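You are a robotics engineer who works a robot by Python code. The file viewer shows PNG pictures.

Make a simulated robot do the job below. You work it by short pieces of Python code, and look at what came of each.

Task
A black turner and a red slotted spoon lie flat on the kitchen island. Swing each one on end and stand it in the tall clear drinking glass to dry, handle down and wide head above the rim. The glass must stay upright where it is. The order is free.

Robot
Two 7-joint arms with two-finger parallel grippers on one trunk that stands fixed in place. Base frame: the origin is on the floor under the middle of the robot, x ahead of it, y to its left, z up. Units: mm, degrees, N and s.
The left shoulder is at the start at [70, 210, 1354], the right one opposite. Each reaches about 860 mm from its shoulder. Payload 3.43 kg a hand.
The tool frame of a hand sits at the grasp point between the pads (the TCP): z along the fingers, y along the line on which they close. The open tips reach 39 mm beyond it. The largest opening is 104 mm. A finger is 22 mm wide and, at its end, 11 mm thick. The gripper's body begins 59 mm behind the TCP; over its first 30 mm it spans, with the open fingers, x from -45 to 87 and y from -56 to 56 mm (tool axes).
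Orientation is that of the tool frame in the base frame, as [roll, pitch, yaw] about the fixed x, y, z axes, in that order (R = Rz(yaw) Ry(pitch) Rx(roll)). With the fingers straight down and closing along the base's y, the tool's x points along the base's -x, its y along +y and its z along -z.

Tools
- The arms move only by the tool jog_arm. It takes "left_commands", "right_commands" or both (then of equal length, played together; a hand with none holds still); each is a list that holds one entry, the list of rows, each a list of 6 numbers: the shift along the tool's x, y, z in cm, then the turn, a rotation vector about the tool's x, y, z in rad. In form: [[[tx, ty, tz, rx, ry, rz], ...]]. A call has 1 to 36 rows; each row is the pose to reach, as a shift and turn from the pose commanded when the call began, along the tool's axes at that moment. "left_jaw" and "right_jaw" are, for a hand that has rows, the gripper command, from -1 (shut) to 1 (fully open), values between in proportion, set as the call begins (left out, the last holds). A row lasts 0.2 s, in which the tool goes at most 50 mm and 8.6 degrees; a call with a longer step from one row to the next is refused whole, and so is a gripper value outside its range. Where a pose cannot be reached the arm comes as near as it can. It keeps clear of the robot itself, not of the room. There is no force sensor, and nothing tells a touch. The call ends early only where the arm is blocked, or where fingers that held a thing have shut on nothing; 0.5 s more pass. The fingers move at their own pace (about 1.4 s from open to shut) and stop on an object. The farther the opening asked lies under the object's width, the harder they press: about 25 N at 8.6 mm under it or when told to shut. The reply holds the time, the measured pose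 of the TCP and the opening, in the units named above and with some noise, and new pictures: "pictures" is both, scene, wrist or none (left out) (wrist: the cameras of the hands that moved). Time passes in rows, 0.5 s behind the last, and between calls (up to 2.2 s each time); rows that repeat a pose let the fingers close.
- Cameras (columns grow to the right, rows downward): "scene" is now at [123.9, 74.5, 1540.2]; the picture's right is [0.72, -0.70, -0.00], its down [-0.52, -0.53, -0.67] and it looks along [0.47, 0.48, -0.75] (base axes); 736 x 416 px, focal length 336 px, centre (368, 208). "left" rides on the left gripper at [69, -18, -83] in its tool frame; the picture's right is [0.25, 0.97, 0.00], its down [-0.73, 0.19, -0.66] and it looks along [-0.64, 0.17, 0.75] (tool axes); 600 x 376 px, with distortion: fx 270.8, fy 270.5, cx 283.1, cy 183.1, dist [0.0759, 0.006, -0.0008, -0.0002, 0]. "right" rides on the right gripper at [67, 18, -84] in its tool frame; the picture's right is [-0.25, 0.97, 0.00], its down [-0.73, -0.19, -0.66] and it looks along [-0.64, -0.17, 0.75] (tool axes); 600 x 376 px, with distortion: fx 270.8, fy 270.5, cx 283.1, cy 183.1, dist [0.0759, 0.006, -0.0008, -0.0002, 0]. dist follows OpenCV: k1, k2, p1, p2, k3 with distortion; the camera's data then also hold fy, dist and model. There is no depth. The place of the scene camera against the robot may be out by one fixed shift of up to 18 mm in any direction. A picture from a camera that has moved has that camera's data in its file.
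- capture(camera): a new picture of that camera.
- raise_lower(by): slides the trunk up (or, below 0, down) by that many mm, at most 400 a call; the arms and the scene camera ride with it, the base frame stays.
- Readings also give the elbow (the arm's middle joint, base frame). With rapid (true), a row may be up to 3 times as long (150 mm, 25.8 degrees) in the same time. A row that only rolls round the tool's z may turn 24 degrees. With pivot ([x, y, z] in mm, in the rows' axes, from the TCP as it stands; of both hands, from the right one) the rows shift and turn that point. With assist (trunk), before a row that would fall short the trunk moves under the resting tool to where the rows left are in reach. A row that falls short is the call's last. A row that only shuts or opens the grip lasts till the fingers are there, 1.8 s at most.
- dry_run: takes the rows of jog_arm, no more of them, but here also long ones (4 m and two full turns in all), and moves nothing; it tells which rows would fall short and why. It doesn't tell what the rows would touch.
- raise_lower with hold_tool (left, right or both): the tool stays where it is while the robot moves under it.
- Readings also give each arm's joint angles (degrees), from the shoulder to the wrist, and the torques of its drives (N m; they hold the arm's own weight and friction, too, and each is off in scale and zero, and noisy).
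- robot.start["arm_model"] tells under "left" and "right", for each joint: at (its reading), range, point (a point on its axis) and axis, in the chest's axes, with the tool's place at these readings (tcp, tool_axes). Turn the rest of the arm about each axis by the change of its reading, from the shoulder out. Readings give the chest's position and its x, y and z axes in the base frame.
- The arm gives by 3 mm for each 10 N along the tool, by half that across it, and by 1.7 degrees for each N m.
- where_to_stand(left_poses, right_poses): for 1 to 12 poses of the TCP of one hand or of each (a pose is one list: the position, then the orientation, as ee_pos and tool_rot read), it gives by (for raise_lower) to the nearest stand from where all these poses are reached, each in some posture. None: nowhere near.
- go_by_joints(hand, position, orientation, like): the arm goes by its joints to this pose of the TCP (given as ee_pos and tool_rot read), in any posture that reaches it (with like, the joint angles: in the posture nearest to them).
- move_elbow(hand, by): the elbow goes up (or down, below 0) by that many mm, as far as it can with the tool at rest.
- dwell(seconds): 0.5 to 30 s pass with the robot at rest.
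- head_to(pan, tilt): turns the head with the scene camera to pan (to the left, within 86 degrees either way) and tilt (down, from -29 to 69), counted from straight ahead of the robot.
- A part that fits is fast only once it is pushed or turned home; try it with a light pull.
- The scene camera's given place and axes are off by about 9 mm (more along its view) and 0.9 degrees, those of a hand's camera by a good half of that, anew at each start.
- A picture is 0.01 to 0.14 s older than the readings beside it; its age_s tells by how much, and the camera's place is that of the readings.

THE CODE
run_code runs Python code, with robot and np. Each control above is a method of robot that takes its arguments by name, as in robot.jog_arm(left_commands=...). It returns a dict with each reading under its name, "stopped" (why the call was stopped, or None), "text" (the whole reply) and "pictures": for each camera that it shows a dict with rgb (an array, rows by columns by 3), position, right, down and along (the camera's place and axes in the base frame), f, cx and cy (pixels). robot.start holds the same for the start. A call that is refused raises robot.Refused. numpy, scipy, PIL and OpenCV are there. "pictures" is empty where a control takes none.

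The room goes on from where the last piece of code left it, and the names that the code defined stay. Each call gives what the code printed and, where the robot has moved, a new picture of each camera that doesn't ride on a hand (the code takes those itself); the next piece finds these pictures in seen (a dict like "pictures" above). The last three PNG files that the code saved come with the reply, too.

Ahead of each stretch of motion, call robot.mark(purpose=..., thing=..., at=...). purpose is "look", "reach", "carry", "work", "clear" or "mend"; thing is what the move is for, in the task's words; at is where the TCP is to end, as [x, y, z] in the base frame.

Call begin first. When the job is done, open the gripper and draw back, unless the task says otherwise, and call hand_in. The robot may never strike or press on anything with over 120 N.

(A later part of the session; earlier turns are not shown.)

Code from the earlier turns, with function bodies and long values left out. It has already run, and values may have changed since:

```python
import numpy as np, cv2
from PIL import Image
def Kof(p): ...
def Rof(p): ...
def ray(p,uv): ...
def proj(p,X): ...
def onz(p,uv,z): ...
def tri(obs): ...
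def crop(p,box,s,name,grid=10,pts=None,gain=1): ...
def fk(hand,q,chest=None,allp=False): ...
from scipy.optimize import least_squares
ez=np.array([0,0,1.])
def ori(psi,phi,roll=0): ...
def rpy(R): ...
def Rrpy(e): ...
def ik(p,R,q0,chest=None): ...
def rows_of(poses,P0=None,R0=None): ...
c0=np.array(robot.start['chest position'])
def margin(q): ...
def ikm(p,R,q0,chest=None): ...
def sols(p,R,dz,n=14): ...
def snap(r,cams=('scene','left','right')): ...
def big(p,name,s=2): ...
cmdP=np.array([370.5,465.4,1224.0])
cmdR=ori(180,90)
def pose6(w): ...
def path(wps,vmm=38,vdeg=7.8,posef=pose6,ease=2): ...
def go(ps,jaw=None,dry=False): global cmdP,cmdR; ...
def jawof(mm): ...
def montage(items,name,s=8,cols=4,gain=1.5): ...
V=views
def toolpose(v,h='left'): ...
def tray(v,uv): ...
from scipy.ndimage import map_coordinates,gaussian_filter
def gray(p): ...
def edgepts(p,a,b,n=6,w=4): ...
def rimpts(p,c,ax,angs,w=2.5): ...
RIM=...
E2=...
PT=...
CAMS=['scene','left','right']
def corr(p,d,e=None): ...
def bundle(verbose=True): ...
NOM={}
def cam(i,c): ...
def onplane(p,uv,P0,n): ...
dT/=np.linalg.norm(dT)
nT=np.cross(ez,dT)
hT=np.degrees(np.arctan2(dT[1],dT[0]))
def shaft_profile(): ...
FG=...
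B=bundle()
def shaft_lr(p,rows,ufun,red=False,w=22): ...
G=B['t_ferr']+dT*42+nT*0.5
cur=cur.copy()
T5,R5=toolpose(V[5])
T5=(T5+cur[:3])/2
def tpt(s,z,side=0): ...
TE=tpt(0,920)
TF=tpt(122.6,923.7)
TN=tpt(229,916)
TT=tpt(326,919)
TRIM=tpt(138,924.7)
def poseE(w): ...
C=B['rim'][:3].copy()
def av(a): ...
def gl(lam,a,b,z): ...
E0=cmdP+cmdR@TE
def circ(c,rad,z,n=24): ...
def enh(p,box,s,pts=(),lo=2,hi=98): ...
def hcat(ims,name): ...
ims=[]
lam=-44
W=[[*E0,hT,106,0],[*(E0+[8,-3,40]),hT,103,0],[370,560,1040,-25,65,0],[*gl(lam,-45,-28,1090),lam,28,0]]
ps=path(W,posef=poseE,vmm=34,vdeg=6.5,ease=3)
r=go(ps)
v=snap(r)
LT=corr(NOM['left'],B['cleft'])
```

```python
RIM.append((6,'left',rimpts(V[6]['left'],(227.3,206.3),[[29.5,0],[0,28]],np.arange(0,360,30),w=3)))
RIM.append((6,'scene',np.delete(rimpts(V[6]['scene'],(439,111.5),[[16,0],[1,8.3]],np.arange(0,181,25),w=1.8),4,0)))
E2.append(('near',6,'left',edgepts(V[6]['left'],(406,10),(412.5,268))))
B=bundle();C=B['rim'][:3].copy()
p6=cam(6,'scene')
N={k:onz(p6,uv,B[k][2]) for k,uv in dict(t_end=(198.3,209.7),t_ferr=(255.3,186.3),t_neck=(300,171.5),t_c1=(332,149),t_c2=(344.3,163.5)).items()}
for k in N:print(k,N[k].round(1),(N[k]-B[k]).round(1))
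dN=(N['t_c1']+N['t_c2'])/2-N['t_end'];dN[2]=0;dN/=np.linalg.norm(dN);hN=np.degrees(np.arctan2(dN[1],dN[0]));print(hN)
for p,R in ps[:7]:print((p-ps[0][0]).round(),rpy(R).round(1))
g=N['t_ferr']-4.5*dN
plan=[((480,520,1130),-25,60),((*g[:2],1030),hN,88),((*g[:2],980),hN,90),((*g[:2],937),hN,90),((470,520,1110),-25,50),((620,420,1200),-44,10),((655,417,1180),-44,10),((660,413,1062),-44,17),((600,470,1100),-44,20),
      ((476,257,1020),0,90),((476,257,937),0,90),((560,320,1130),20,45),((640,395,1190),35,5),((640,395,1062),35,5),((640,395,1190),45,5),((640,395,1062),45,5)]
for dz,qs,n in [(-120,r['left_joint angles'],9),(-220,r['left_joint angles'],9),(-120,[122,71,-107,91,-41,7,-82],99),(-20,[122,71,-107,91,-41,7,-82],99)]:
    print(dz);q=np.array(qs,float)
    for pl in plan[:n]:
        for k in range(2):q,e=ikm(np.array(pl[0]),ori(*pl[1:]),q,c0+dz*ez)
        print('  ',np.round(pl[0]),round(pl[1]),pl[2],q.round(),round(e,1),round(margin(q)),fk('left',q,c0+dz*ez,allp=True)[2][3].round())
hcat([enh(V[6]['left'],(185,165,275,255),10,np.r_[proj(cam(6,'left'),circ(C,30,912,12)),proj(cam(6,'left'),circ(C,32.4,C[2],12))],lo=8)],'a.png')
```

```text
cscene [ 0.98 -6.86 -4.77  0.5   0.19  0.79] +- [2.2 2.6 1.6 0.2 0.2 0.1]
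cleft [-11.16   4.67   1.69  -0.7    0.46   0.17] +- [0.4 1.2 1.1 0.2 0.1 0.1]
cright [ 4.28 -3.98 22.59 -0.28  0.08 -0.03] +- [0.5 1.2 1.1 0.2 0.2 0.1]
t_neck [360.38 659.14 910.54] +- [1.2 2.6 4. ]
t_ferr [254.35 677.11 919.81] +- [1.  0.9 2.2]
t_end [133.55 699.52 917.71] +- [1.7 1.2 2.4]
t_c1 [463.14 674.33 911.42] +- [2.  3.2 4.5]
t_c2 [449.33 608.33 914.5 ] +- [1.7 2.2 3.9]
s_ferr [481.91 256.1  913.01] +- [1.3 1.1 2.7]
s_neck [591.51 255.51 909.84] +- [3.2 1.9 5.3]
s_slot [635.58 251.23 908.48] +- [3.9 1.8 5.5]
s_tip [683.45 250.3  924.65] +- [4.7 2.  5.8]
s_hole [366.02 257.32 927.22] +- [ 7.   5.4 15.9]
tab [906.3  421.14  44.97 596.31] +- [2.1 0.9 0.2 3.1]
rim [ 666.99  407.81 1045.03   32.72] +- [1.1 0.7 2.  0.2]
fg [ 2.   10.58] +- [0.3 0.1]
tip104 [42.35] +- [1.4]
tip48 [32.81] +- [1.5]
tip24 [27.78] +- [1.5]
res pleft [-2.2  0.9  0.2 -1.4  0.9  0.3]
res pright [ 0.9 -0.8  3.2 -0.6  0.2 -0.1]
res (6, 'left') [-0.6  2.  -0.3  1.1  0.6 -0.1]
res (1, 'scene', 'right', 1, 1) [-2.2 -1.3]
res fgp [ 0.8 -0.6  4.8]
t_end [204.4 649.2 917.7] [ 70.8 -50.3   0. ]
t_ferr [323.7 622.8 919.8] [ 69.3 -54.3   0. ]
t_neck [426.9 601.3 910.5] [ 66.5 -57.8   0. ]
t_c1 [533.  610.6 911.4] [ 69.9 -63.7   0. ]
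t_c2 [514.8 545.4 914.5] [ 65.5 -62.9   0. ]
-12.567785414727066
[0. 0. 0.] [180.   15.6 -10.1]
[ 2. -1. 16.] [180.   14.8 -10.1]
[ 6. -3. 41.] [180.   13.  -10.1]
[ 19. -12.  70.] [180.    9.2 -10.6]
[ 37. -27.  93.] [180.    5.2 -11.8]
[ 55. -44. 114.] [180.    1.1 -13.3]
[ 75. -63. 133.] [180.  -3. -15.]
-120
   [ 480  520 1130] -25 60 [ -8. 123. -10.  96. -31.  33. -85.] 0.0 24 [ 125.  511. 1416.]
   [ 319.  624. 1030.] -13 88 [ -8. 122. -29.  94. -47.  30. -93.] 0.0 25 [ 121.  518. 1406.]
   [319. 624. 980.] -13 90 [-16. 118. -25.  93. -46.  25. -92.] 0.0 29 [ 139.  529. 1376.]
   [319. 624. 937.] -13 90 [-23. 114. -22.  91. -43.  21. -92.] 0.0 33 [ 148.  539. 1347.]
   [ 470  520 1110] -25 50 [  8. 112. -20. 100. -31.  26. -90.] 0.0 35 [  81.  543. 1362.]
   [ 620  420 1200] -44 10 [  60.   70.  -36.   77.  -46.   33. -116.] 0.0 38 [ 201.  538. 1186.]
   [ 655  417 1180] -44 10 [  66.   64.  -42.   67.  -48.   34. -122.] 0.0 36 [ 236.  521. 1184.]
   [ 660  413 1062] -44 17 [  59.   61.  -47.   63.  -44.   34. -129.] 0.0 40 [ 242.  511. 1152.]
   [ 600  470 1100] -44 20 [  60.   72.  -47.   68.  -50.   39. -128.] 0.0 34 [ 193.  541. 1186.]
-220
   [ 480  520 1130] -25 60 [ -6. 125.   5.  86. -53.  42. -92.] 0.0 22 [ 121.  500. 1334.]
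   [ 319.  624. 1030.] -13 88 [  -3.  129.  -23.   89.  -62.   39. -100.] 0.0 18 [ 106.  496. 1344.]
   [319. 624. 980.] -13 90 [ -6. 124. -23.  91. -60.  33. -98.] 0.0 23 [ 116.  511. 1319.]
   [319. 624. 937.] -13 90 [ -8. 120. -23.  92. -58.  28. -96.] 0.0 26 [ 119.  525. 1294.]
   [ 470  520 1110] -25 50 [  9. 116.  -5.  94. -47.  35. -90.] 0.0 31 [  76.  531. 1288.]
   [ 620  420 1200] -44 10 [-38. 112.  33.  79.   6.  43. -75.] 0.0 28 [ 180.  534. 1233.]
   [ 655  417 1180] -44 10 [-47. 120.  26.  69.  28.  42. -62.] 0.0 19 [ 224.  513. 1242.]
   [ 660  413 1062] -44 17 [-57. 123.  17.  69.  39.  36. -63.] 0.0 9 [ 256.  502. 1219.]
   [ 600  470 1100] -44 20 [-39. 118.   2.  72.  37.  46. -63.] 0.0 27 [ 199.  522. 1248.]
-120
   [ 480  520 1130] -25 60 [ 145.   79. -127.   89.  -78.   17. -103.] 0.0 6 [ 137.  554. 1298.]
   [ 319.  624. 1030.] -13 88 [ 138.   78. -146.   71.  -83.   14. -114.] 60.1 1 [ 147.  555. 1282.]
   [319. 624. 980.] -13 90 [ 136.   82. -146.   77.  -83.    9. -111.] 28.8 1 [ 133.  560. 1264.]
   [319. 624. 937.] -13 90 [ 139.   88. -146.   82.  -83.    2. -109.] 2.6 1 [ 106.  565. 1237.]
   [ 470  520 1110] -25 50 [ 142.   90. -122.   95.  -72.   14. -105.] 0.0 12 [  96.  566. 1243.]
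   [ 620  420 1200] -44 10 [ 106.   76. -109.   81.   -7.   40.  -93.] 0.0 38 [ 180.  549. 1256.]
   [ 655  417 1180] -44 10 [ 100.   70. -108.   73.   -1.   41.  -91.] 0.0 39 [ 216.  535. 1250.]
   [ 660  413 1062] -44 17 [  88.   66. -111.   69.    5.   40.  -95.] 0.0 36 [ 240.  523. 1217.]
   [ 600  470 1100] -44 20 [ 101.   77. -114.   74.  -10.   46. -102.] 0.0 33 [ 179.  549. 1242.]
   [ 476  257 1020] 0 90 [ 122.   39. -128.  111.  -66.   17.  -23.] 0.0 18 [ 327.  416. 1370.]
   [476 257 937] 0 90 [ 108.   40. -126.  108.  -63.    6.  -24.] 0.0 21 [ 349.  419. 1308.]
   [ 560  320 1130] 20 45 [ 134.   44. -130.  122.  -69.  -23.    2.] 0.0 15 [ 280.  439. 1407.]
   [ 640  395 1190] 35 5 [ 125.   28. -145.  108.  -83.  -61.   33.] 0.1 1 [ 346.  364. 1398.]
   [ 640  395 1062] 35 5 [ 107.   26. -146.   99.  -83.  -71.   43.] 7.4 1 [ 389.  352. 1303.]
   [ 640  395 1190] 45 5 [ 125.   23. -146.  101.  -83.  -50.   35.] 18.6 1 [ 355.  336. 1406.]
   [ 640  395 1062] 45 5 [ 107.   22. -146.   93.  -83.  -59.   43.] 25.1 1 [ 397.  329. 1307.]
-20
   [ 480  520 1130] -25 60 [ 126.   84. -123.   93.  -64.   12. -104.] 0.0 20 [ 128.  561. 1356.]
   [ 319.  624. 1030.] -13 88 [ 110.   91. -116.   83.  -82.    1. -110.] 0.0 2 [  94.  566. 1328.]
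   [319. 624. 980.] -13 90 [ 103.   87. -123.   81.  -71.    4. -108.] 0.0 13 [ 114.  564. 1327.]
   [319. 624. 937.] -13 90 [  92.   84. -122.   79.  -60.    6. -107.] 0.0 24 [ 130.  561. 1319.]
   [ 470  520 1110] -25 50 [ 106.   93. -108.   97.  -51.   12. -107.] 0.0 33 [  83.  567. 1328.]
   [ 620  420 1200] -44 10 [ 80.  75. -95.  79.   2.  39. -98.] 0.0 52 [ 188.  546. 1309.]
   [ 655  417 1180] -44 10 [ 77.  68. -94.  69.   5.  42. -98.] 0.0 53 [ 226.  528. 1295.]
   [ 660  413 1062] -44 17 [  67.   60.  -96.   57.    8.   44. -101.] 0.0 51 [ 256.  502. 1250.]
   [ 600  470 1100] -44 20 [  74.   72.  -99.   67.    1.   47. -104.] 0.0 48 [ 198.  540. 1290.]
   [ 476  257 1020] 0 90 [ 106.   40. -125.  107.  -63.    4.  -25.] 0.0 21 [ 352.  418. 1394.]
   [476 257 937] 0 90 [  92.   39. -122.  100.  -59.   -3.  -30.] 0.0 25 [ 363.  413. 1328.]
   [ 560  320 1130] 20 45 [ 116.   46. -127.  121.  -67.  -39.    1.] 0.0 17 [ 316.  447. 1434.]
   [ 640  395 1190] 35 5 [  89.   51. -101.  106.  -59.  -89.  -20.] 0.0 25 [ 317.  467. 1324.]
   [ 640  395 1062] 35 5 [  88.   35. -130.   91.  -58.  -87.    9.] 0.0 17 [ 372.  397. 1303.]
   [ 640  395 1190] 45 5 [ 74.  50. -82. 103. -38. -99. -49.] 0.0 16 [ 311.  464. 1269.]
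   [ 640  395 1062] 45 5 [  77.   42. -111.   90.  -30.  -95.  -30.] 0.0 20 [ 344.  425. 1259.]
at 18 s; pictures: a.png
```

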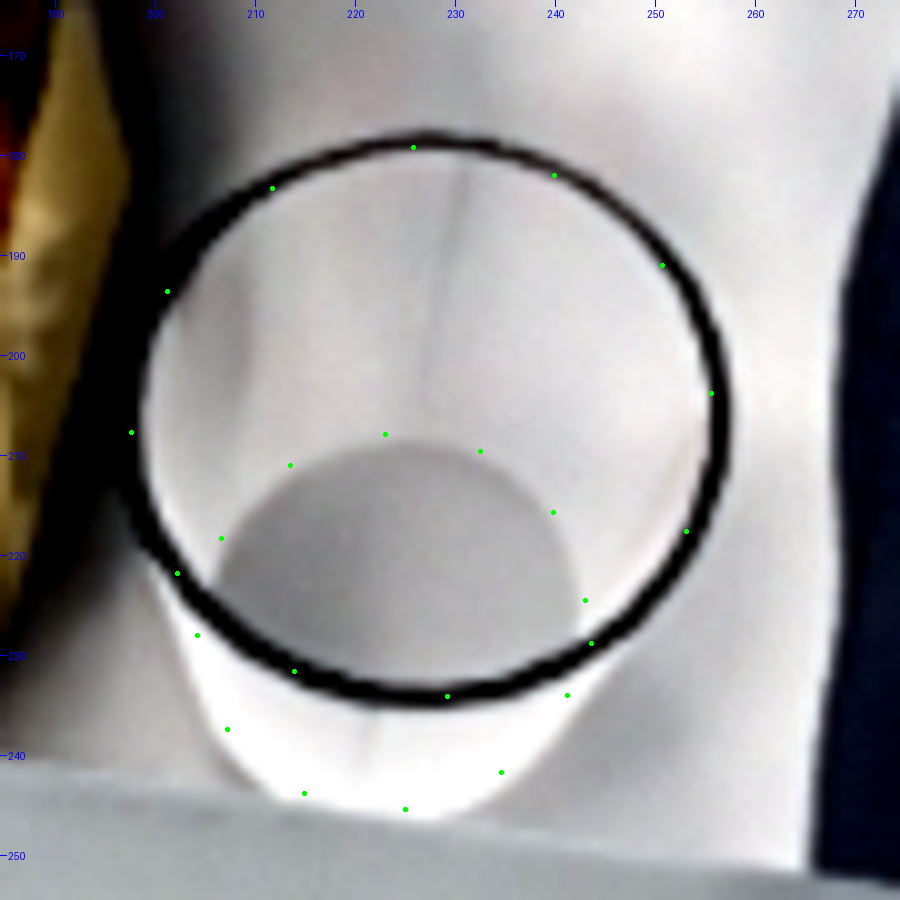

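```python
def bundle(sig=.8,show=None):
    par={};
    for c in CAMS: par['c'+c]=B['c'+c].copy()
    used=sorted({(i,c) for o in PT.values() for i,c,_ in o}|{(e[1],e[2]) for e in E2}|{(i,c) for i,c,_ in RIM}|{(f[0],f[1]) for f in FG})
    for u in used: par[u]=np.zeros(6)
    for k,o in PT.items(): par[k]=tri([(cam(i,c),uv) for i,c,uv in o])[0]
    par['tab']=B['tab'];par['rim']=B['rim'];par['fg']=np.array([2.,10.5,.182])
    keys=list(par);idx=np.cumsum([0]+[len(par[k]) for k in keys])
    def un(x): return {k:x[a:b] for k,a,b in zip(keys,idx[:-1],idx[1:])}
    def res(x,lab=False):
        P=un(x);C={u:corr(V[u[0]][u[1]],P['c'+u[1]],P[u]) for u in used};o=[]
        o.append(('ps',P['cscene']/[12,12,15,.9,.9,.9]))
        for c in CAMS[1:]:o.append(('p'+c,P['c'+c]/[8,8,12,.6,.6,.6]))
        for u in used:o.append((u,P[u]/[sig,sig,sig,.12,.12,.12]))
        for k,ob in PT.items():
            o.append((k,np.concatenate([(proj(C[i,c],P[k])[0]-uv)/.6 for i,c,uv in ob])))
        z,d1,a,d2=P['tab'];a=np.radians(a)
        for n,i,c,pts in E2:
            nn,d=(np.array([np.cos(a),np.sin(a),0]),d1) if n=='near' else (np.array([-np.sin(a),np.cos(a),0]),d2)
            N=np.cross(nn*d+z*ez-C[i,c]['position'],np.cross(ez,nn));N/=np.linalg.norm(N)
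            o.append(((n,i,c),np.array([N@ray(C[i,c],uv)[1] for uv in pts])*C[i,c]['f']/1.3))
        for i,c,pts in RIM:
            o.append((('rim',i,c),np.array([np.linalg.norm(onz(C[i,c],uv,P['rim'][2])-P['rim'][:3])-P['rim'][3] for uv in pts])/np.linalg.norm(C[i,c]['position']-P['rim'][:3])*C[i,c]['f']/.8))
        for f in FG:
            i,c,h,sx,sy,uv,sg=f;T,R=toolpose(V[i],h);g=V[i]['read'][h+'_finger_gap']
            Xt=np.array([sx*P['fg'][1],sy*(g+P['fg'][0])/2,39-(104-g)*P['fg'][2]])
            if c==h: o.append((f[:5],(proj(corr(NOM[h],P['c'+h]),Xt)[0]-uv)/sg))
            else: o.append((f[:5],(proj(C[i,c],T+R@Xt)[0]-uv)/sg))
        o.append(('fgp',(P['fg'][:2]-[1,10.8])/[1.2,.4]))
        return o if lab else np.concatenate([b for a,b in o])
    s=least_squares(res,np.concatenate([par[k] for k in keys]),loss='soft_l1',f_scale=1.5,x_scale='jac',max_nfev=15)
    P=un(s.x);sd=un(np.sqrt(np.diag(np.linalg.pinv(s.jac.T@s.jac))))
    for k in keys:
        if isinstance(k,str) and (show is None or k in show):print(k,P[k].round(2),'+-',sd[k].round(1))
    for a,b in res(s.x,True):
        if np.abs(b).max()>1.7:print('res',a,b.round(1))
    return P
for h in ['left','right']:
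    pp=[];Rs=[]
    for v in V:
        T,R=toolpose(v,h);pp.append(R.T@(v[h]['position']-T));Rs.append(R.T@Rof(v[h]))
    q=dict(V[0][h]);q['position']=np.mean(pp,0);q['right'],q['down'],q['along']=np.mean(Rs,0).T;NOM[h]=q;print(q['position'],np.std(pp,0))
B=bundle();C=B['rim'][:3].copy();LT=corr(NOM['left'],B['cleft'])
p6=cam(6,'scene')
N={k:onz(p6,uv,B[k][2]) for k,uv in dict(t_end=(198.3,209.7),t_ferr=(255.3,186.3),t_neck=(300,171.5),t_c1=(332,149),t_c2=(344.3,163.5)).items()}
g=N['t_ferr']-4.5*dN;print(g)
cur=np.array([*cmdP,lam,28,0]);tgt=np.array([g[0],g[1],985,hN,90,0])
robot.mark(purpose='mend',thing='black turner',at=[float(g[0]),float(g[1]),937])
r=go(path([cur,[400,570,1100,-20,75,0],tgt],vmm=38,vdeg=7),jaw=jawof(44))
if r:
    cur=tgt;v=snap(r);big(v['left'],'left.png');crop(v['scene'],(190,110,360,225),8,'a.png',gain=1.3)
```

```text
[ 68.96092914 -17.61426093 -83.32741177] [1.0309603  0.84505425 0.69432512]
[ 67.97629843  16.0363025  -83.75703783] [0.67677669 0.3128416  0.61038542]
cscene [ 0.01 -9.27 -5.08  0.59  0.19  0.7 ] +- [2.  2.1 1.5 0.2 0.2 0.2]
cleft [-11.89   7.33  -1.09  -0.56   0.6    0.09] +- [0.4 0.5 0.6 0.2 0.1 0.1]
cright [ 3.430e+00 -1.090e+00  2.083e+01 -1.000e-02  3.800e-01  3.000e-02] +- [0.6 0.6 0.5 0.3 0.2 0.1]
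t_neck [358.89 657.31 917.19] +- [1.2 2.7 3.8]
t_ferr [254.62 677.15 923.84] +- [1.1 1.2 1.9]
t_end [134.14 699.18 921.84] +- [1.7 1.5 2.2]
t_c1 [460.87 672.48 918.23] +- [2.  3.2 4.3]
t_c2 [447.48 607.13 920.89] +- [1.7 2.3 3.7]
s_ferr [480.85 257.25 919.04] +- [1.3 1.  2.2]
s_neck [588.08 256.27 917.97] +- [3.2 1.8 5. ]
s_slot [631.45 251.92 917.05] +- [3.8 1.8 5.3]
s_tip [678.27 250.81 933.76] +- [4.7 2.  5.7]
s_hole [367.91 260.08 927.64] +- [ 7.   5.4 15.7]
tab [911.01 422.07  44.95 594.9 ] +- [1.7 1.1 0.2 3.8]
rim [ 664.68  408.86 1050.02   32.5 ] +- [1.  0.8 1.5 0.2]
fg [ 2.   10.54  0.18] +- [0.3 0.1 0. ]
res pright [ 0.4 -0.1  1.7 -0.   0.6  0. ]
[319.37131512 624.41933078 923.83649697]
15 rows; stopped None pos [316.5, 621.7, 986.9] err [-2.9 -2.7  1.9] [ 0.08 -0.12 -0.23] gap 43.5 q [-20.1, 126.8, -34.8, 96.5, -28.4, 28.4, -84.4] tq [8.93, 19.83, 5.66, -2.51, 0.06, -0.06, 0.02] chest [1.5, 4.5, 1233.1]
at 21 s; pictures: scene, left.png, a.png
```

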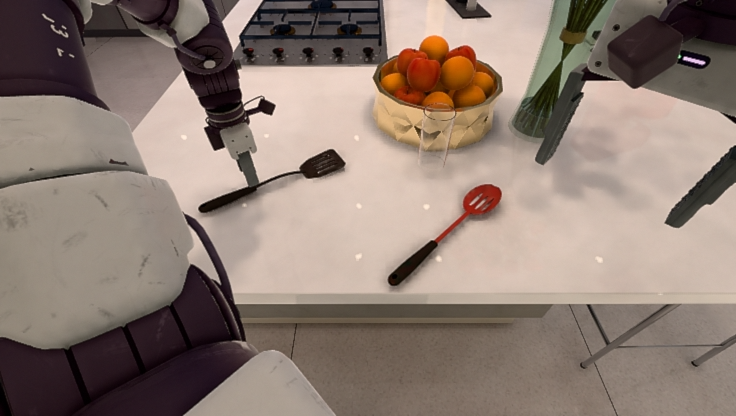

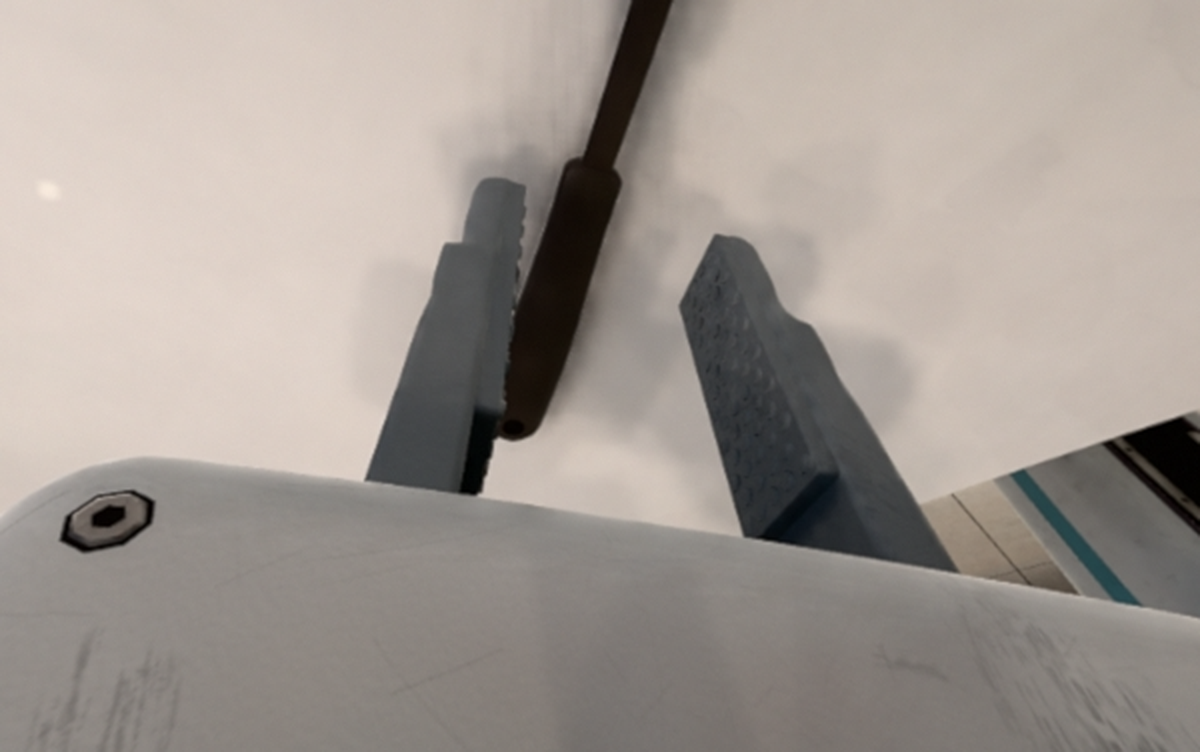

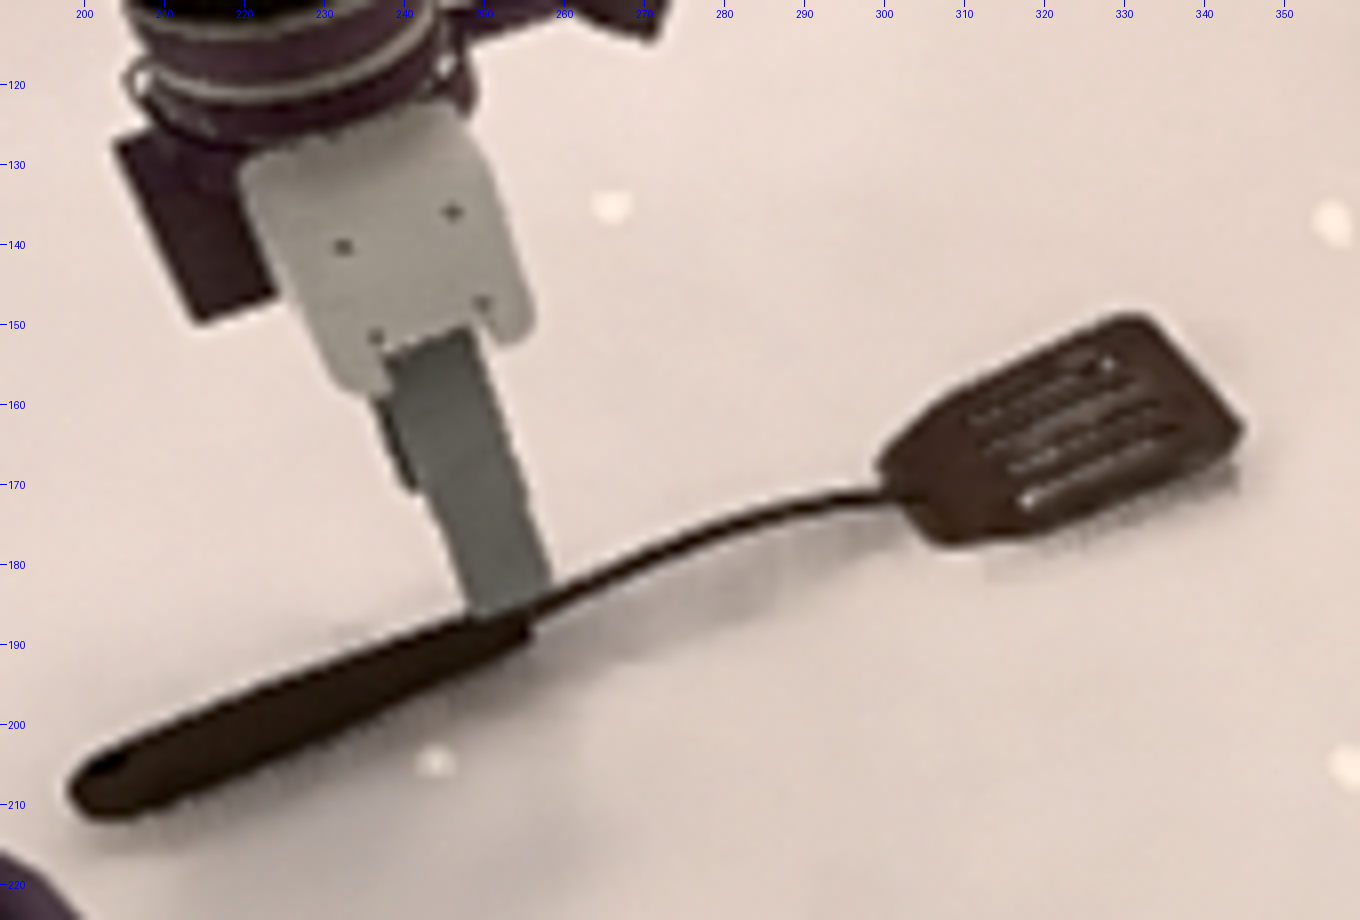

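```python
def tcp_est(v):
    T,R=toolpose(v);Rc=Rof(v['left'])@Rof(NOM['left']).T;T2=v['left']['position']-R@NOM['left']['position']
    return T,T2
for i in range(2,8):print(i,[x.round(1) for x in tcp_est(V[i])])
print([robot.capture(camera='left')['pictures']['left']['position'] for k in range(3)])
p7=cam(7,'left')
print('ferr',tri([(p7,(298.5,83.5)),(cam(6,'scene'),(255.3,186.3))]),'end',tri([(p7,(255.5,220)),(cam(6,'scene'),(198.3,209.7))]))
for l,r_,v_ in shaft_lr(V[7]['left'],list(range(5,76,15))+list(range(88,165,8)),lambda v:326-v*.345,w=40):
    z=926.5 if v_<80 else 923
    a,b=onz(p7,(l,v_),z),onz(p7,(r_,v_),z);nN=np.cross(ez,dN)
    print(v_,round(((a+b)/2-N['t_ferr'])@dN,1),'side',round(((a+b)/2-N['t_ferr'])@nN,1),'w',round(abs((a-b)@nN),2))
a=np.mean([robot.capture(camera='left')['pictures']['left']['rgb'].astype(float) for k in range(4)],0)
q=dict(p7);q['rgb']=np.clip(a*4,0,255).astype(np.uint8)
crop(q,(255,60,335,140),12,'a.png',pts=[(298.5,83.5)])
# handle silhouette from the scene camera
g6=gray(V[6]['scene'])
for u in range(206,254,6):
    vv=209-(u-201)*.41;s=np.arange(vv-10,vv+10,.05);pr=map_coordinates(g6,[s,np.full_like(s,u)],order=1);ins=s[pr<(pr.min()+pr[0]*.9)/2]
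    o,d1=ray(p6,(u,ins[0]));_,d2=ray(p6,(u,ins[-1]));X=onplane(p6,(u,ins.mean()),N['t_ferr'],nN);D=np.linalg.norm(X-o);m=np.cross(dN,d1);m/=np.linalg.norm(m)
    print(round((X-N['t_ferr'])@dN),round(X[2],1),'sil',round(abs((d2-d1)@m)*D,1),(m@nN).round(2),m[2].round(2))
```

```text
2 [array([ 323. ,  649.2, 1086.1]), array([ 322.8,  648.3, 1086.2])]
3 [array([310. , 666.5, 977.5]), array([308.6, 667.1, 977.4])]
4 [array([299.5, 668.5, 941.3]), array([298.6, 668.4, 942.5])]
5 [array([297.8, 668. , 941. ]), array([297.9, 668. , 940.4])]
6 [array([ 622.8,  410.6, 1259. ]), array([ 623.2,  408.3, 1260.3])]
7 [array([316.5, 621.7, 986.9]), array([315.4, 623. , 985.4])]
[array([ 386.4,  624.8, 1068.9]), array([ 386.4,  624.8, 1068.9]), array([ 386.4,  624.8, 1068.9])]
ferr (array([323. , 623.8, 924.2]), [0.9, 0.9]) end (array([204.4, 650.9, 921.7]), [1.2, 1.2])
5 35.3 side -0.1 w 9.28
20 29.5 side 0.0 w 9.36
35 23.2 side 0.1 w 9.59
50 16.4 side 0.3 w 9.73
65 9.0 side 0.8 w 9.33
88 -5.1 side 1.5 w 16.39
96 -9.8 side 1.0 w 17.69
104 -14.8 side 1.1 w 17.63
112 -20.1 side 1.3 w 17.8
120 -25.6 side 1.5 w 18.33
128 -31.4 side 1.6 w 18.86
136 -37.5 side 1.8 w 19.39
144 -43.8 side 1.9 w 20.19
152 -50.5 side 2.2 w 21.47
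160 -57.4 side 2.0 w 21.94
-107 919.7 sil 20.7 0.65 0.76
-95 919.5 sil 22.5 0.65 0.76
-82 919.4 sil 22.6 0.65 0.76
-70 919.6 sil 21.7 0.65 0.76
-57 917.9 sil 24.0 0.65 0.76
-45 917.1 sil 24.9 0.65 0.76
-32 916.9 sil 23.8 0.65 0.76
-19 915.7 sil 24.5 0.65 0.76
at 21 s; pictures: a.png
```

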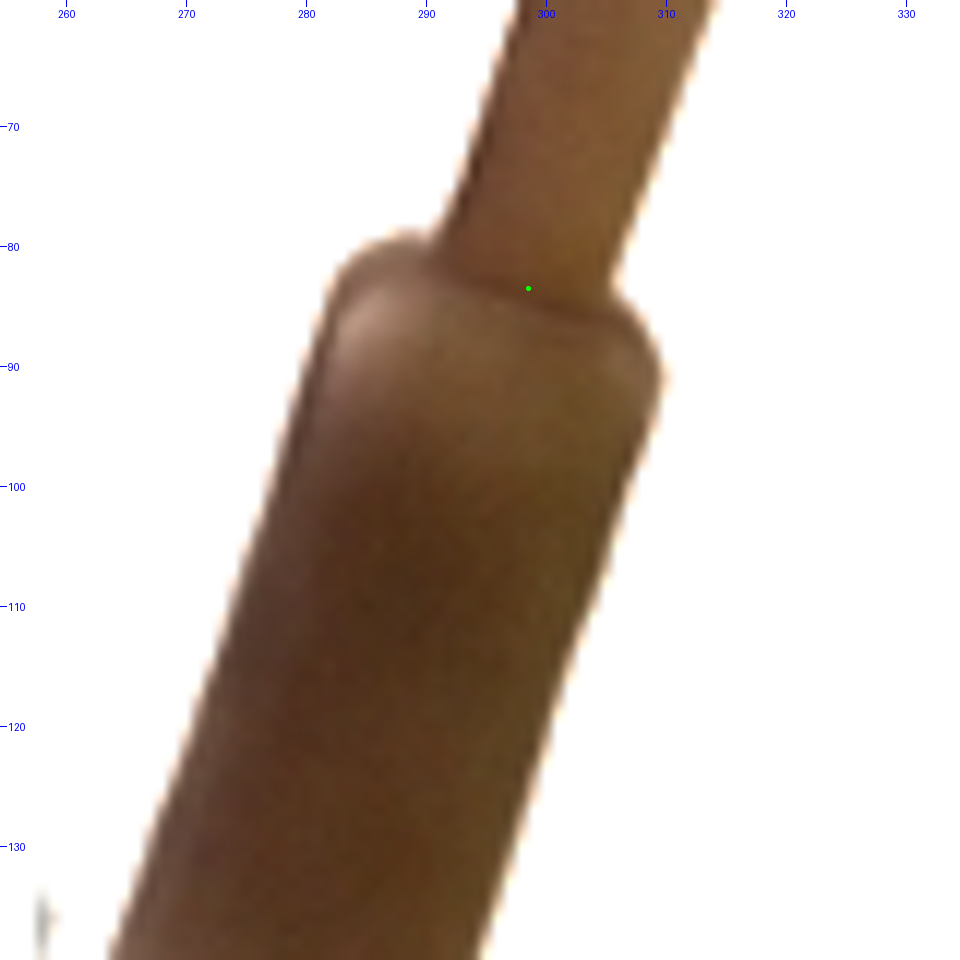

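```python
F=np.array([323.,623.8,924.]);hN=-13.0;dN=av(hN);nN=av(hN+90)
# re-anchor my record of the commanded pose on the readings
off=np.array([-3.7,-1.7,0.8]);cmdP=cmdP+off;cur=cur.copy();cur[:3]=cmdP
g=F-7*dN
tgt=np.array([g[0],g[1],938.8,hN,90,0])
robot.mark(purpose='mend',thing='black turner',at=[float(g[0]),float(g[1]),937])
r=go(path([cur,tgt],vmm=22),jaw=jawof(28));cur=tgt
v=snap(r)
cur=cur.copy();cur[2]-=2
r=go([pose6(cur)]*3,jaw=-1)
v=snap(r);iG=len(V)-1
if 12<r['left_finger_gap']<21:
    robot.mark(purpose='carry',thing='black turner',at=[670,415,1070])
    tgt=cur+[10,-6,45,0,-3,0]
    r=go(path([cur,tgt],vmm=22));cur=tgt;v=snap(r)
ims=[]
for i in (iG,len(V)-1):
    crop(V[i]['left'],(220,0,420,280),3,'/tmp/t.bmp',gain=1.6,grid=20);ims.append(Image.open('/tmp/t.bmp').copy())
hcat(ims,'a.png');crop(v['scene'],(180,100,370,225),7,'b.png',gain=1.3)
```

```text
5 rows; stopped None pos [317.5, 627.1, 937.0] err [ 1.3  1.7 -1.8] [-0.02 -0.1   0.2 ] gap 27.6 q [-27.4, 121.8, -30.6, 93.6, -27.0, 24.6, -84.8] tq [9.54, 19.24, 5.29, -2.11, 0.03, 0.02, 0.05] chest [1.5, 4.5, 1233.1]
3 rows; stopped None pos [317.8, 626.4, 937.3] err [1.6 1.  0.5] [-0.19  0.04  0.3 ] gap 19.3 q [-27.8, 121.7, -30.4, 93.5, -26.9, 24.5, -84.8] tq [8.43, 17.63, 5.81, -1.96, 0.02, 0.18, 0.02] chest [1.3, 4.2, 1233.1]
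5 rows; stopped None pos [329.1, 619.3, 981.5] err [ 2.9 -0.1 -0.3] [-0.08  0.12  0.19] gap 19.3 q [-19.4, 125.2, -33.9, 96.2, -27.4, 27.4, -84.3] tq [9.23, 19.77, 6.13, -3.06, 0.23, 0.08, 0.0] chest [1.5, 4.4, 1233.1]
at 25 s; pictures: scene, a.png, b.png
```

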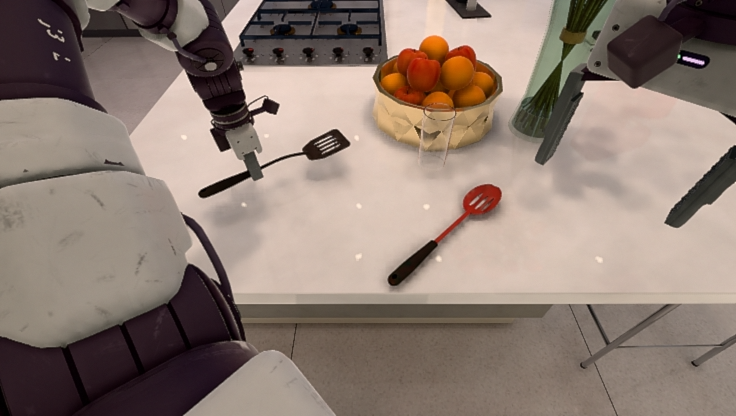

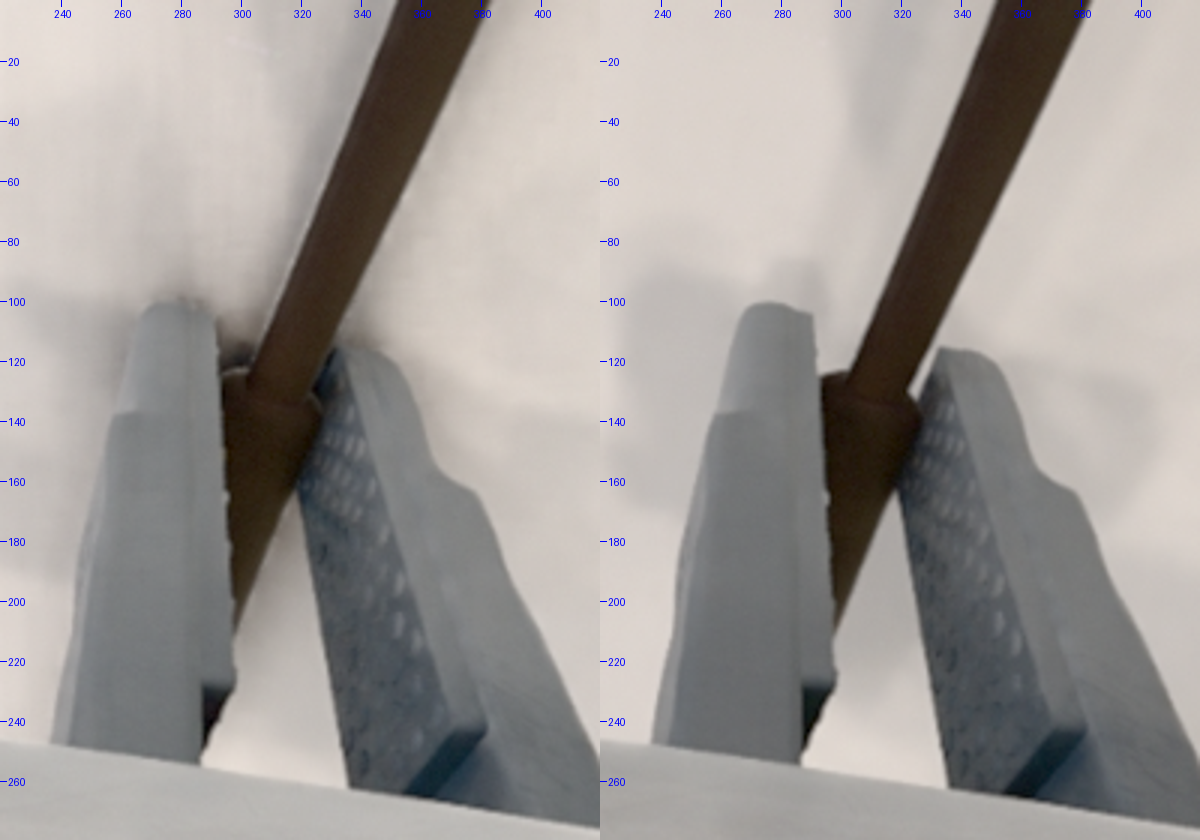

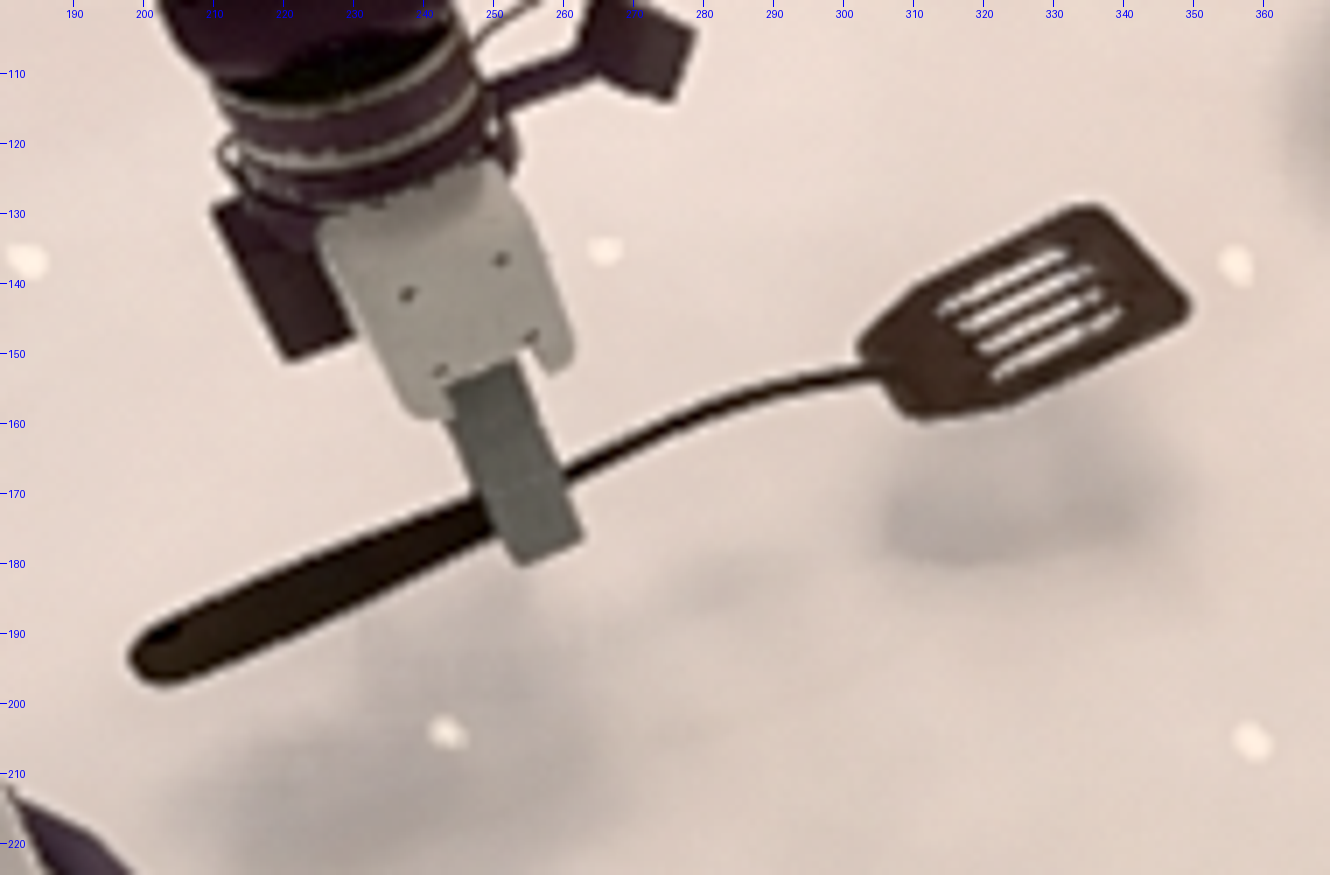

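```python
T,R=toolpose(V[-1]);T=np.mean(tcp_est(V[-1]),0);pS=cam(-1,'scene')
for n,uv in [('end',(198.3,194.3)),('neck',(304,152.7)),('tip',(343.3,135.8)),]:
    print(n,(R.T@(onplane(pS,uv,T,R[:,1])-T)).round(1))
print('ferr',onplane(LT,(312,131.5),np.array([0,0,12.]),ez).round(1), 'finger check',proj(pS,[T+R@[sx*10.5,14,24.5] for sx in (-1,1)]).round(1))
Tg=np.mean(tcp_est(V[iG]),0);Rg_=toolpose(V[iG])[1]
print(Rg_.T@(np.array([204.4,650.9,920])-Tg),Rg_.T@(F-Tg))
TE=np.array([-116,0,17.]);TF=np.array([5.5,0,13]);TN=np.array([111,0,20.]);TT=np.array([208,0,18.])
cmdP=cmdP+[2,.5,0];cur[:3]=cmdP
E0=cmdP+cmdR@TE
for lam in [20,26,32]:
    W=[[*E0,hN,87,0],[390,545,1045,-2,60,0],[*gl(lam,-60,20,1082),lam-5,28,0],[*gl(lam,4,-4,1074),lam,22,0]]
    ps=path(W,posef=poseE,vmm=30,vdeg=6,ease=3)
    W2=[[*gl(lam,2,-4,1050),lam,22,0],[*gl(lam,-17,-4,960),lam,22,0]]
    print(lam,len(ps));go(ps+[poseE(w) for w in W2],dry=True)
    q=np.array(r['left_joint angles'])
    for p,R in ps[::5]+[ps[-1]]+[poseE(w) for w in W2]:
        q,e=ikm(p,R,q,np.array(r['chest position']));print(p.round(),q.round(),round(e,1))
for psi in [-40,-48,-55]:
  for phi in [-5,5]:
    for z in [1190,1070]:
        q=np.array([100,70,-108,73,0,41,-91.])
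        R=ori(psi,phi);p=gl(psi,-30,-10,z)
        for k in range(2):q,e=ikm(p,R,q,np.array(r['chest position']))
        print(psi,phi,z,q.round(),round(e,1))
```

```text
end [-115.8   -0.    14.4]
neck [113.    0.   20.5]
tip [212.7  -0.   19.3]
ferr [ 6.4  0.4 12. ] finger check [[253.2 180.4]
 [262.8 176.3]]
[-115.64554698    0.52659328   16.86923149] [ 6.01068207  0.90377998 12.87052376]
20 20
22 every row is in reach
[333. 618. 987.] [-18. 123. -30.  95. -32.  27. -86.] 0.0
[ 417.  578. 1069.] [ -8. 123. -20.  97. -37.  26. -76.] 0.0
[ 520.  509. 1143.] [-10. 123.  -2. 104. -33.   8. -55.] 0.0
[ 624.  420. 1190.] [-33. 127.  29. 109. -37. -26. -34.] 0.0
[ 696.  416. 1188.] [-50. 134.  40.  96. -36. -36. -32.] 0.0
[ 694.  415. 1164.] [-52. 133.  39.  97. -33. -39. -32.] 0.0
[ 676.  409. 1074.] [-60. 135.  31. 101. -21. -49. -31.] 0.0
26 20
22 every row is in reach
[333. 618. 987.] [-18. 123. -30.  95. -32.  27. -86.] 0.0
[ 417.  578. 1069.] [ -8. 123. -20.  97. -37.  26. -76.] 0.0
[ 521.  508. 1143.] [-10. 123.  -2. 105. -34.   7. -54.] 0.0
[ 623.  417. 1190.] [-37. 129.  34. 109. -46. -30. -25.] 0.0
[ 695.  419. 1188.] [-52. 136.  43.  95. -46. -39. -23.] 0.0
[ 693.  418. 1164.] [-54. 136.  42.  96. -44. -42. -23.] 0.0
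[ 676.  410. 1074.] [-62. 138.  36.  99. -35. -51. -19.] 0.0
32 20
22 every row is in reach
[333. 618. 987.] [-18. 123. -30.  95. -32.  27. -86.] 0.0
[ 418.  577. 1070.] [ -8. 123. -20.  97. -36.  26. -76.] 0.0
[ 523.  506. 1145.] [-11. 123.  -1. 105. -34.   6. -52.] 0.0
[ 622.  415. 1190.] [-38. 134.  34. 109. -53. -31. -14.] 0.1
[ 694.  422. 1188.] [-54. 140.  46.  92. -55. -41. -14.] 0.0
[ 692.  421. 1164.] [-57. 139.  46.  93. -54. -43. -14.] 0.0
[ 676.  411. 1074.] [-65. 141.  40.  97. -49. -52.  -6.] 0.0
-40 -5 1190 [  87.   74. -103.   80.   23.   34.  -84.] 0.0
-40 -5 1070 [ 64.  67. -96.  68.  39.  37. -84.] 0.0
-40 5 1190 [  99.   75. -107.   82.    4.   34.  -89.] 0.0
-40 5 1070 [  78.   71. -106.   74.   24.   35.  -90.] 0.0
-48 -5 1190 [ 82.  70. -95.  69.  23.  48. -81.] 0.0
-48 -5 1070 [ 58.  63. -81.  58.  31.  54. -85.] 0.0
-48 5 1190 [  96.   72. -105.   71.    6.   48.  -89.] 0.0
-48 5 1070 [ 73.  67. -98.  63.  22.  50. -89.] 0.0
-55 -5 1190 [ 76.  66. -84.  59.  17.  62. -83.] 0.0
-55 -5 1070 [ 57.  58. -71.  47.  16.  70. -94.] 0.0
-55 5 1190 [  92.   67. -101.   61.    6.   61.  -89.] 0.0
-55 5 1070 [ 70.  62. -89.  52.  14.  64. -93.] 0.0
at 25 s; pictures: scene
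```

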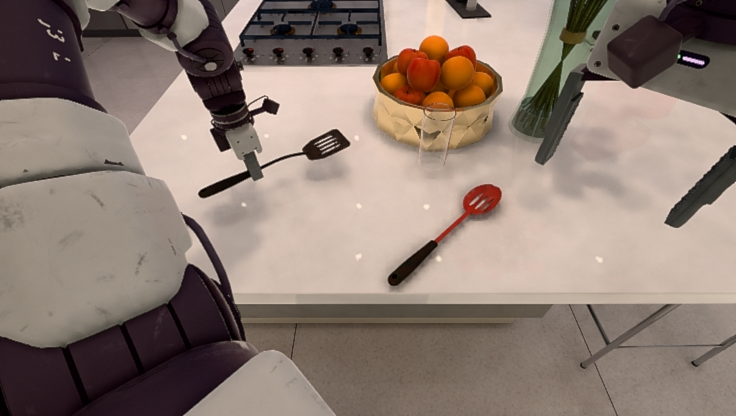

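```python
TE=np.array([-116,0,16.]);lam=28;E0=cmdP+cmdR@TE
W=[[*E0,hN,87,0],[390,545,1048,-2,60,0],[*gl(lam,-60,20,1085),lam-5,28,0],[*gl(lam,4,-4,1072),lam,21.5,0]]
ps=path(W,posef=poseE,vmm=30,vdeg=6,ease=3)
robot.mark(purpose='carry',thing='black turner',at=[676,410,1074])
r=go(ps);curE=np.array(W[-1])
v=snap(r);big(v['left'],'left.png')
T=np.mean(tcp_est(v),0);R=toolpose(v)[1];print(T-cmdP)
crop(v['scene'],(360,0,530,190),5,'b.png',gain=1.2,pts=proj(cam(-1,'scene'),[T+R@X for X in (TE,TF,TN)]))
big(v['right'],'c.png')
```

```text
20 rows; stopped None pos [694.9, 418.7, 1184.4] err [ 0.4 -1.5 -1.4] [-0.21  0.    0.03] gap 19.3 q [-48.5, 140.4, 35.8, 96.3, -45.7, -39.1, -15.2] tq [18.34, 8.43, 9.7, -3.11, 0.56, -1.1, 0.07] chest [5.4, 2.7, 1234.4]
[ 0.77081138 -0.94443142 -1.1101393 ]
at 30 s; pictures: scene, left.png, b.png, c.png
```

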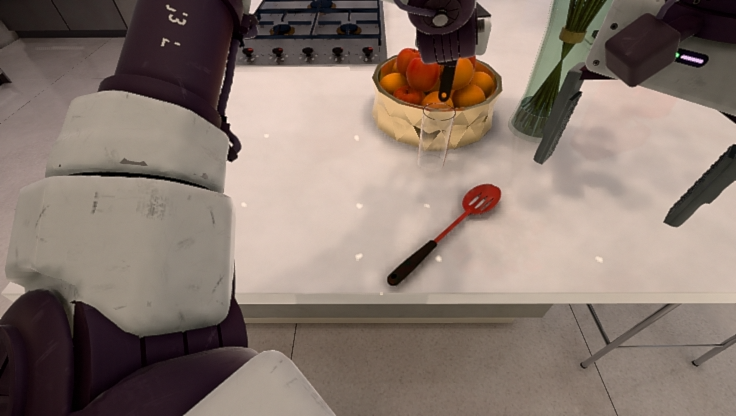

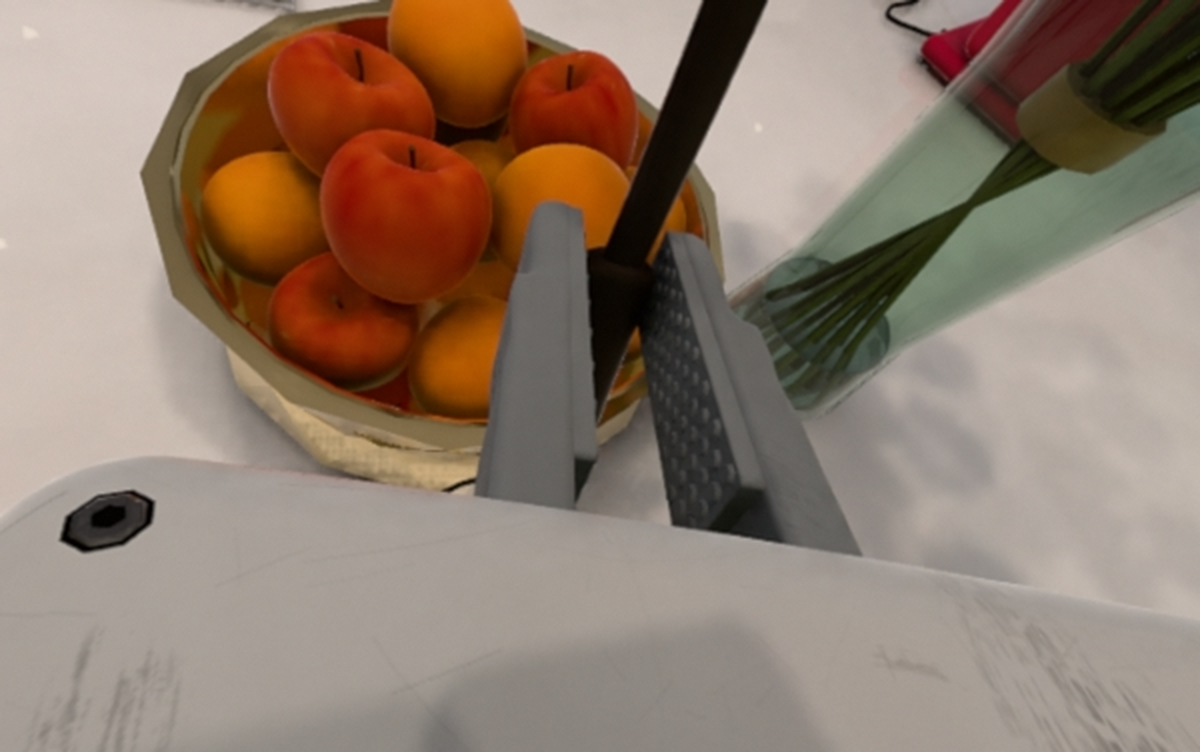

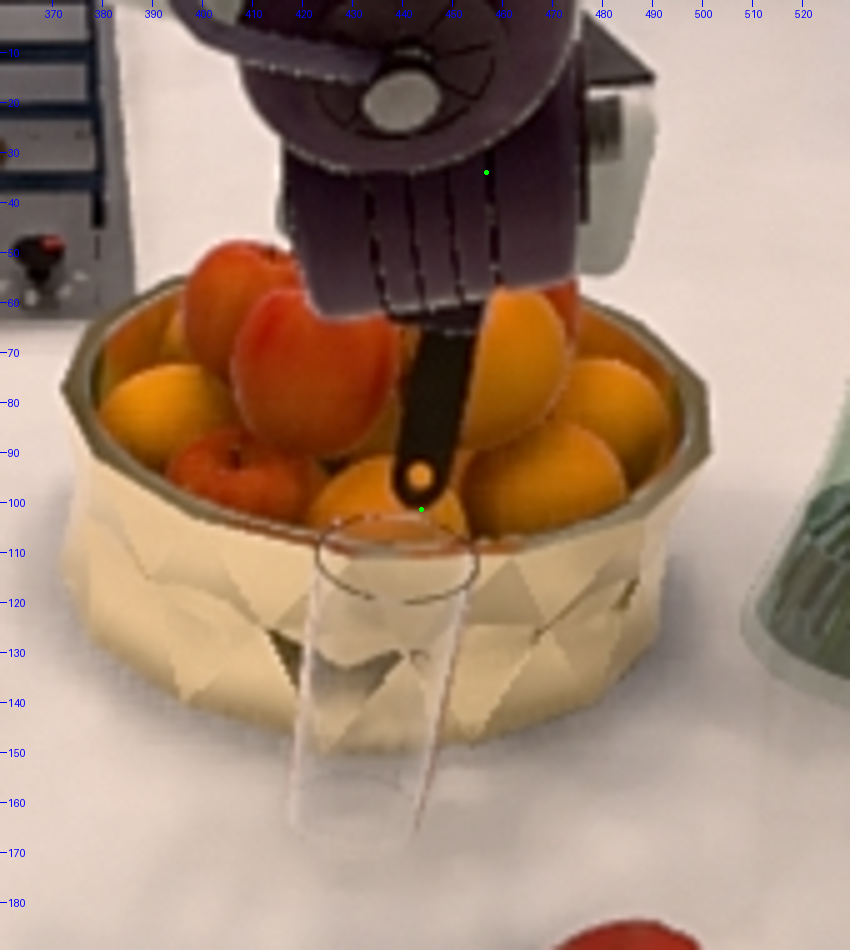

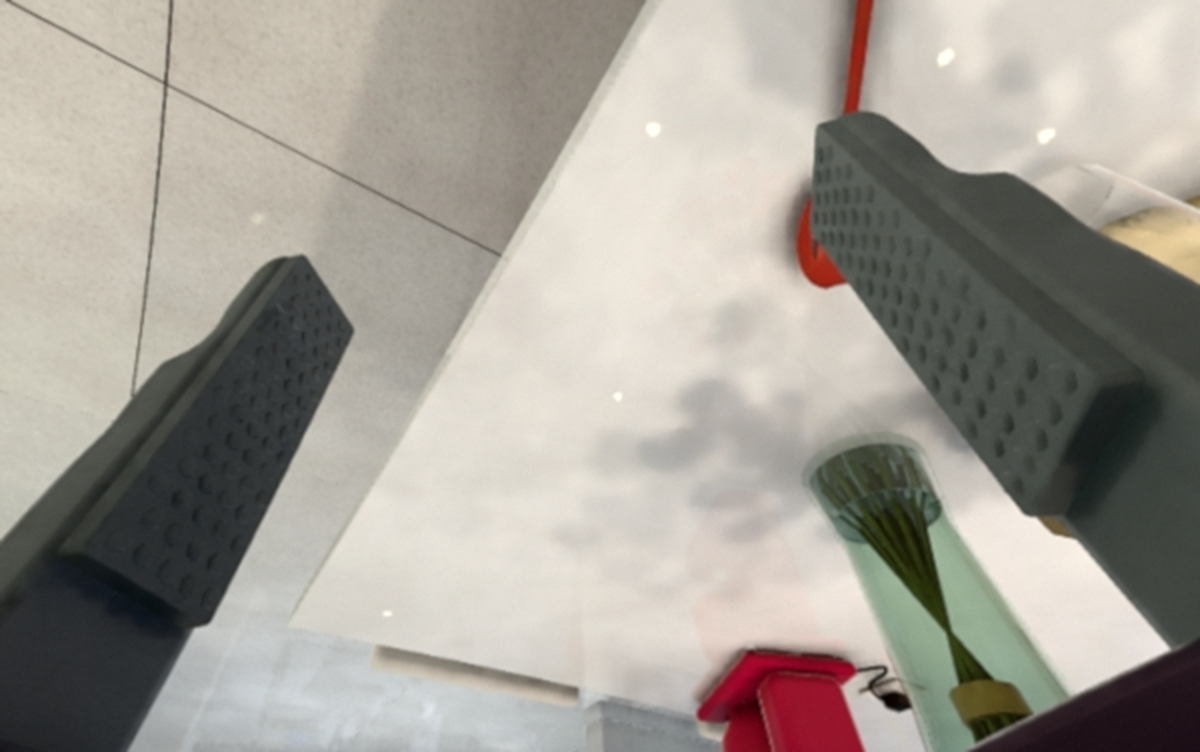

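```python
cmdP=cmdP+[.7,-.9,-.9];curE[:3]=cmdP+cmdR@TE
tE=np.array([*gl(lam,-17.5,-4.5,961.5),lam,20.5,0])
ps=path([curE,tE],posef=poseE,vmm=20,ease=2)
robot.mark(purpose='carry',thing='black turner',at=[float(x) for x in ps[-1][0]])
r=go(ps);curE=tE
v=snap(r)
T=np.mean(tcp_est(v),0);R=toolpose(v)[1];print(T-cmdP)
crop(v['left'],(130,0,480,290),4,'a.png',gain=1.3,grid=20,pts=proj(cam(-1,'left'),circ(C,32.5,C[2],36)))
crop(v['scene'],(390,70,490,190),8,'b.png',gain=1.2,pts=np.r_[proj(cam(-1,'scene'),[T+R@X for X in (TE,TF,TN)]),proj(cam(-1,'scene'),circ(C,30,912,12))])
```

```text
8 rows; stopped None pos [674.9, 410.9, 1077.2] err [0.9 2.2 1.4] [-0.05  0.31 -0.02] gap 19.3 q [-59.9, 140.9, 32.3, 101.2, -39.8, -53.2, -9.8] tq [19.92, 5.47, 8.69, -2.3, 0.28, -1.15, 0.06] chest [5.6, 2.5, 1234.4]
[1.05013877 1.81980302 1.34823976]
at 32 s; pictures: scene, a.png, b.png
```

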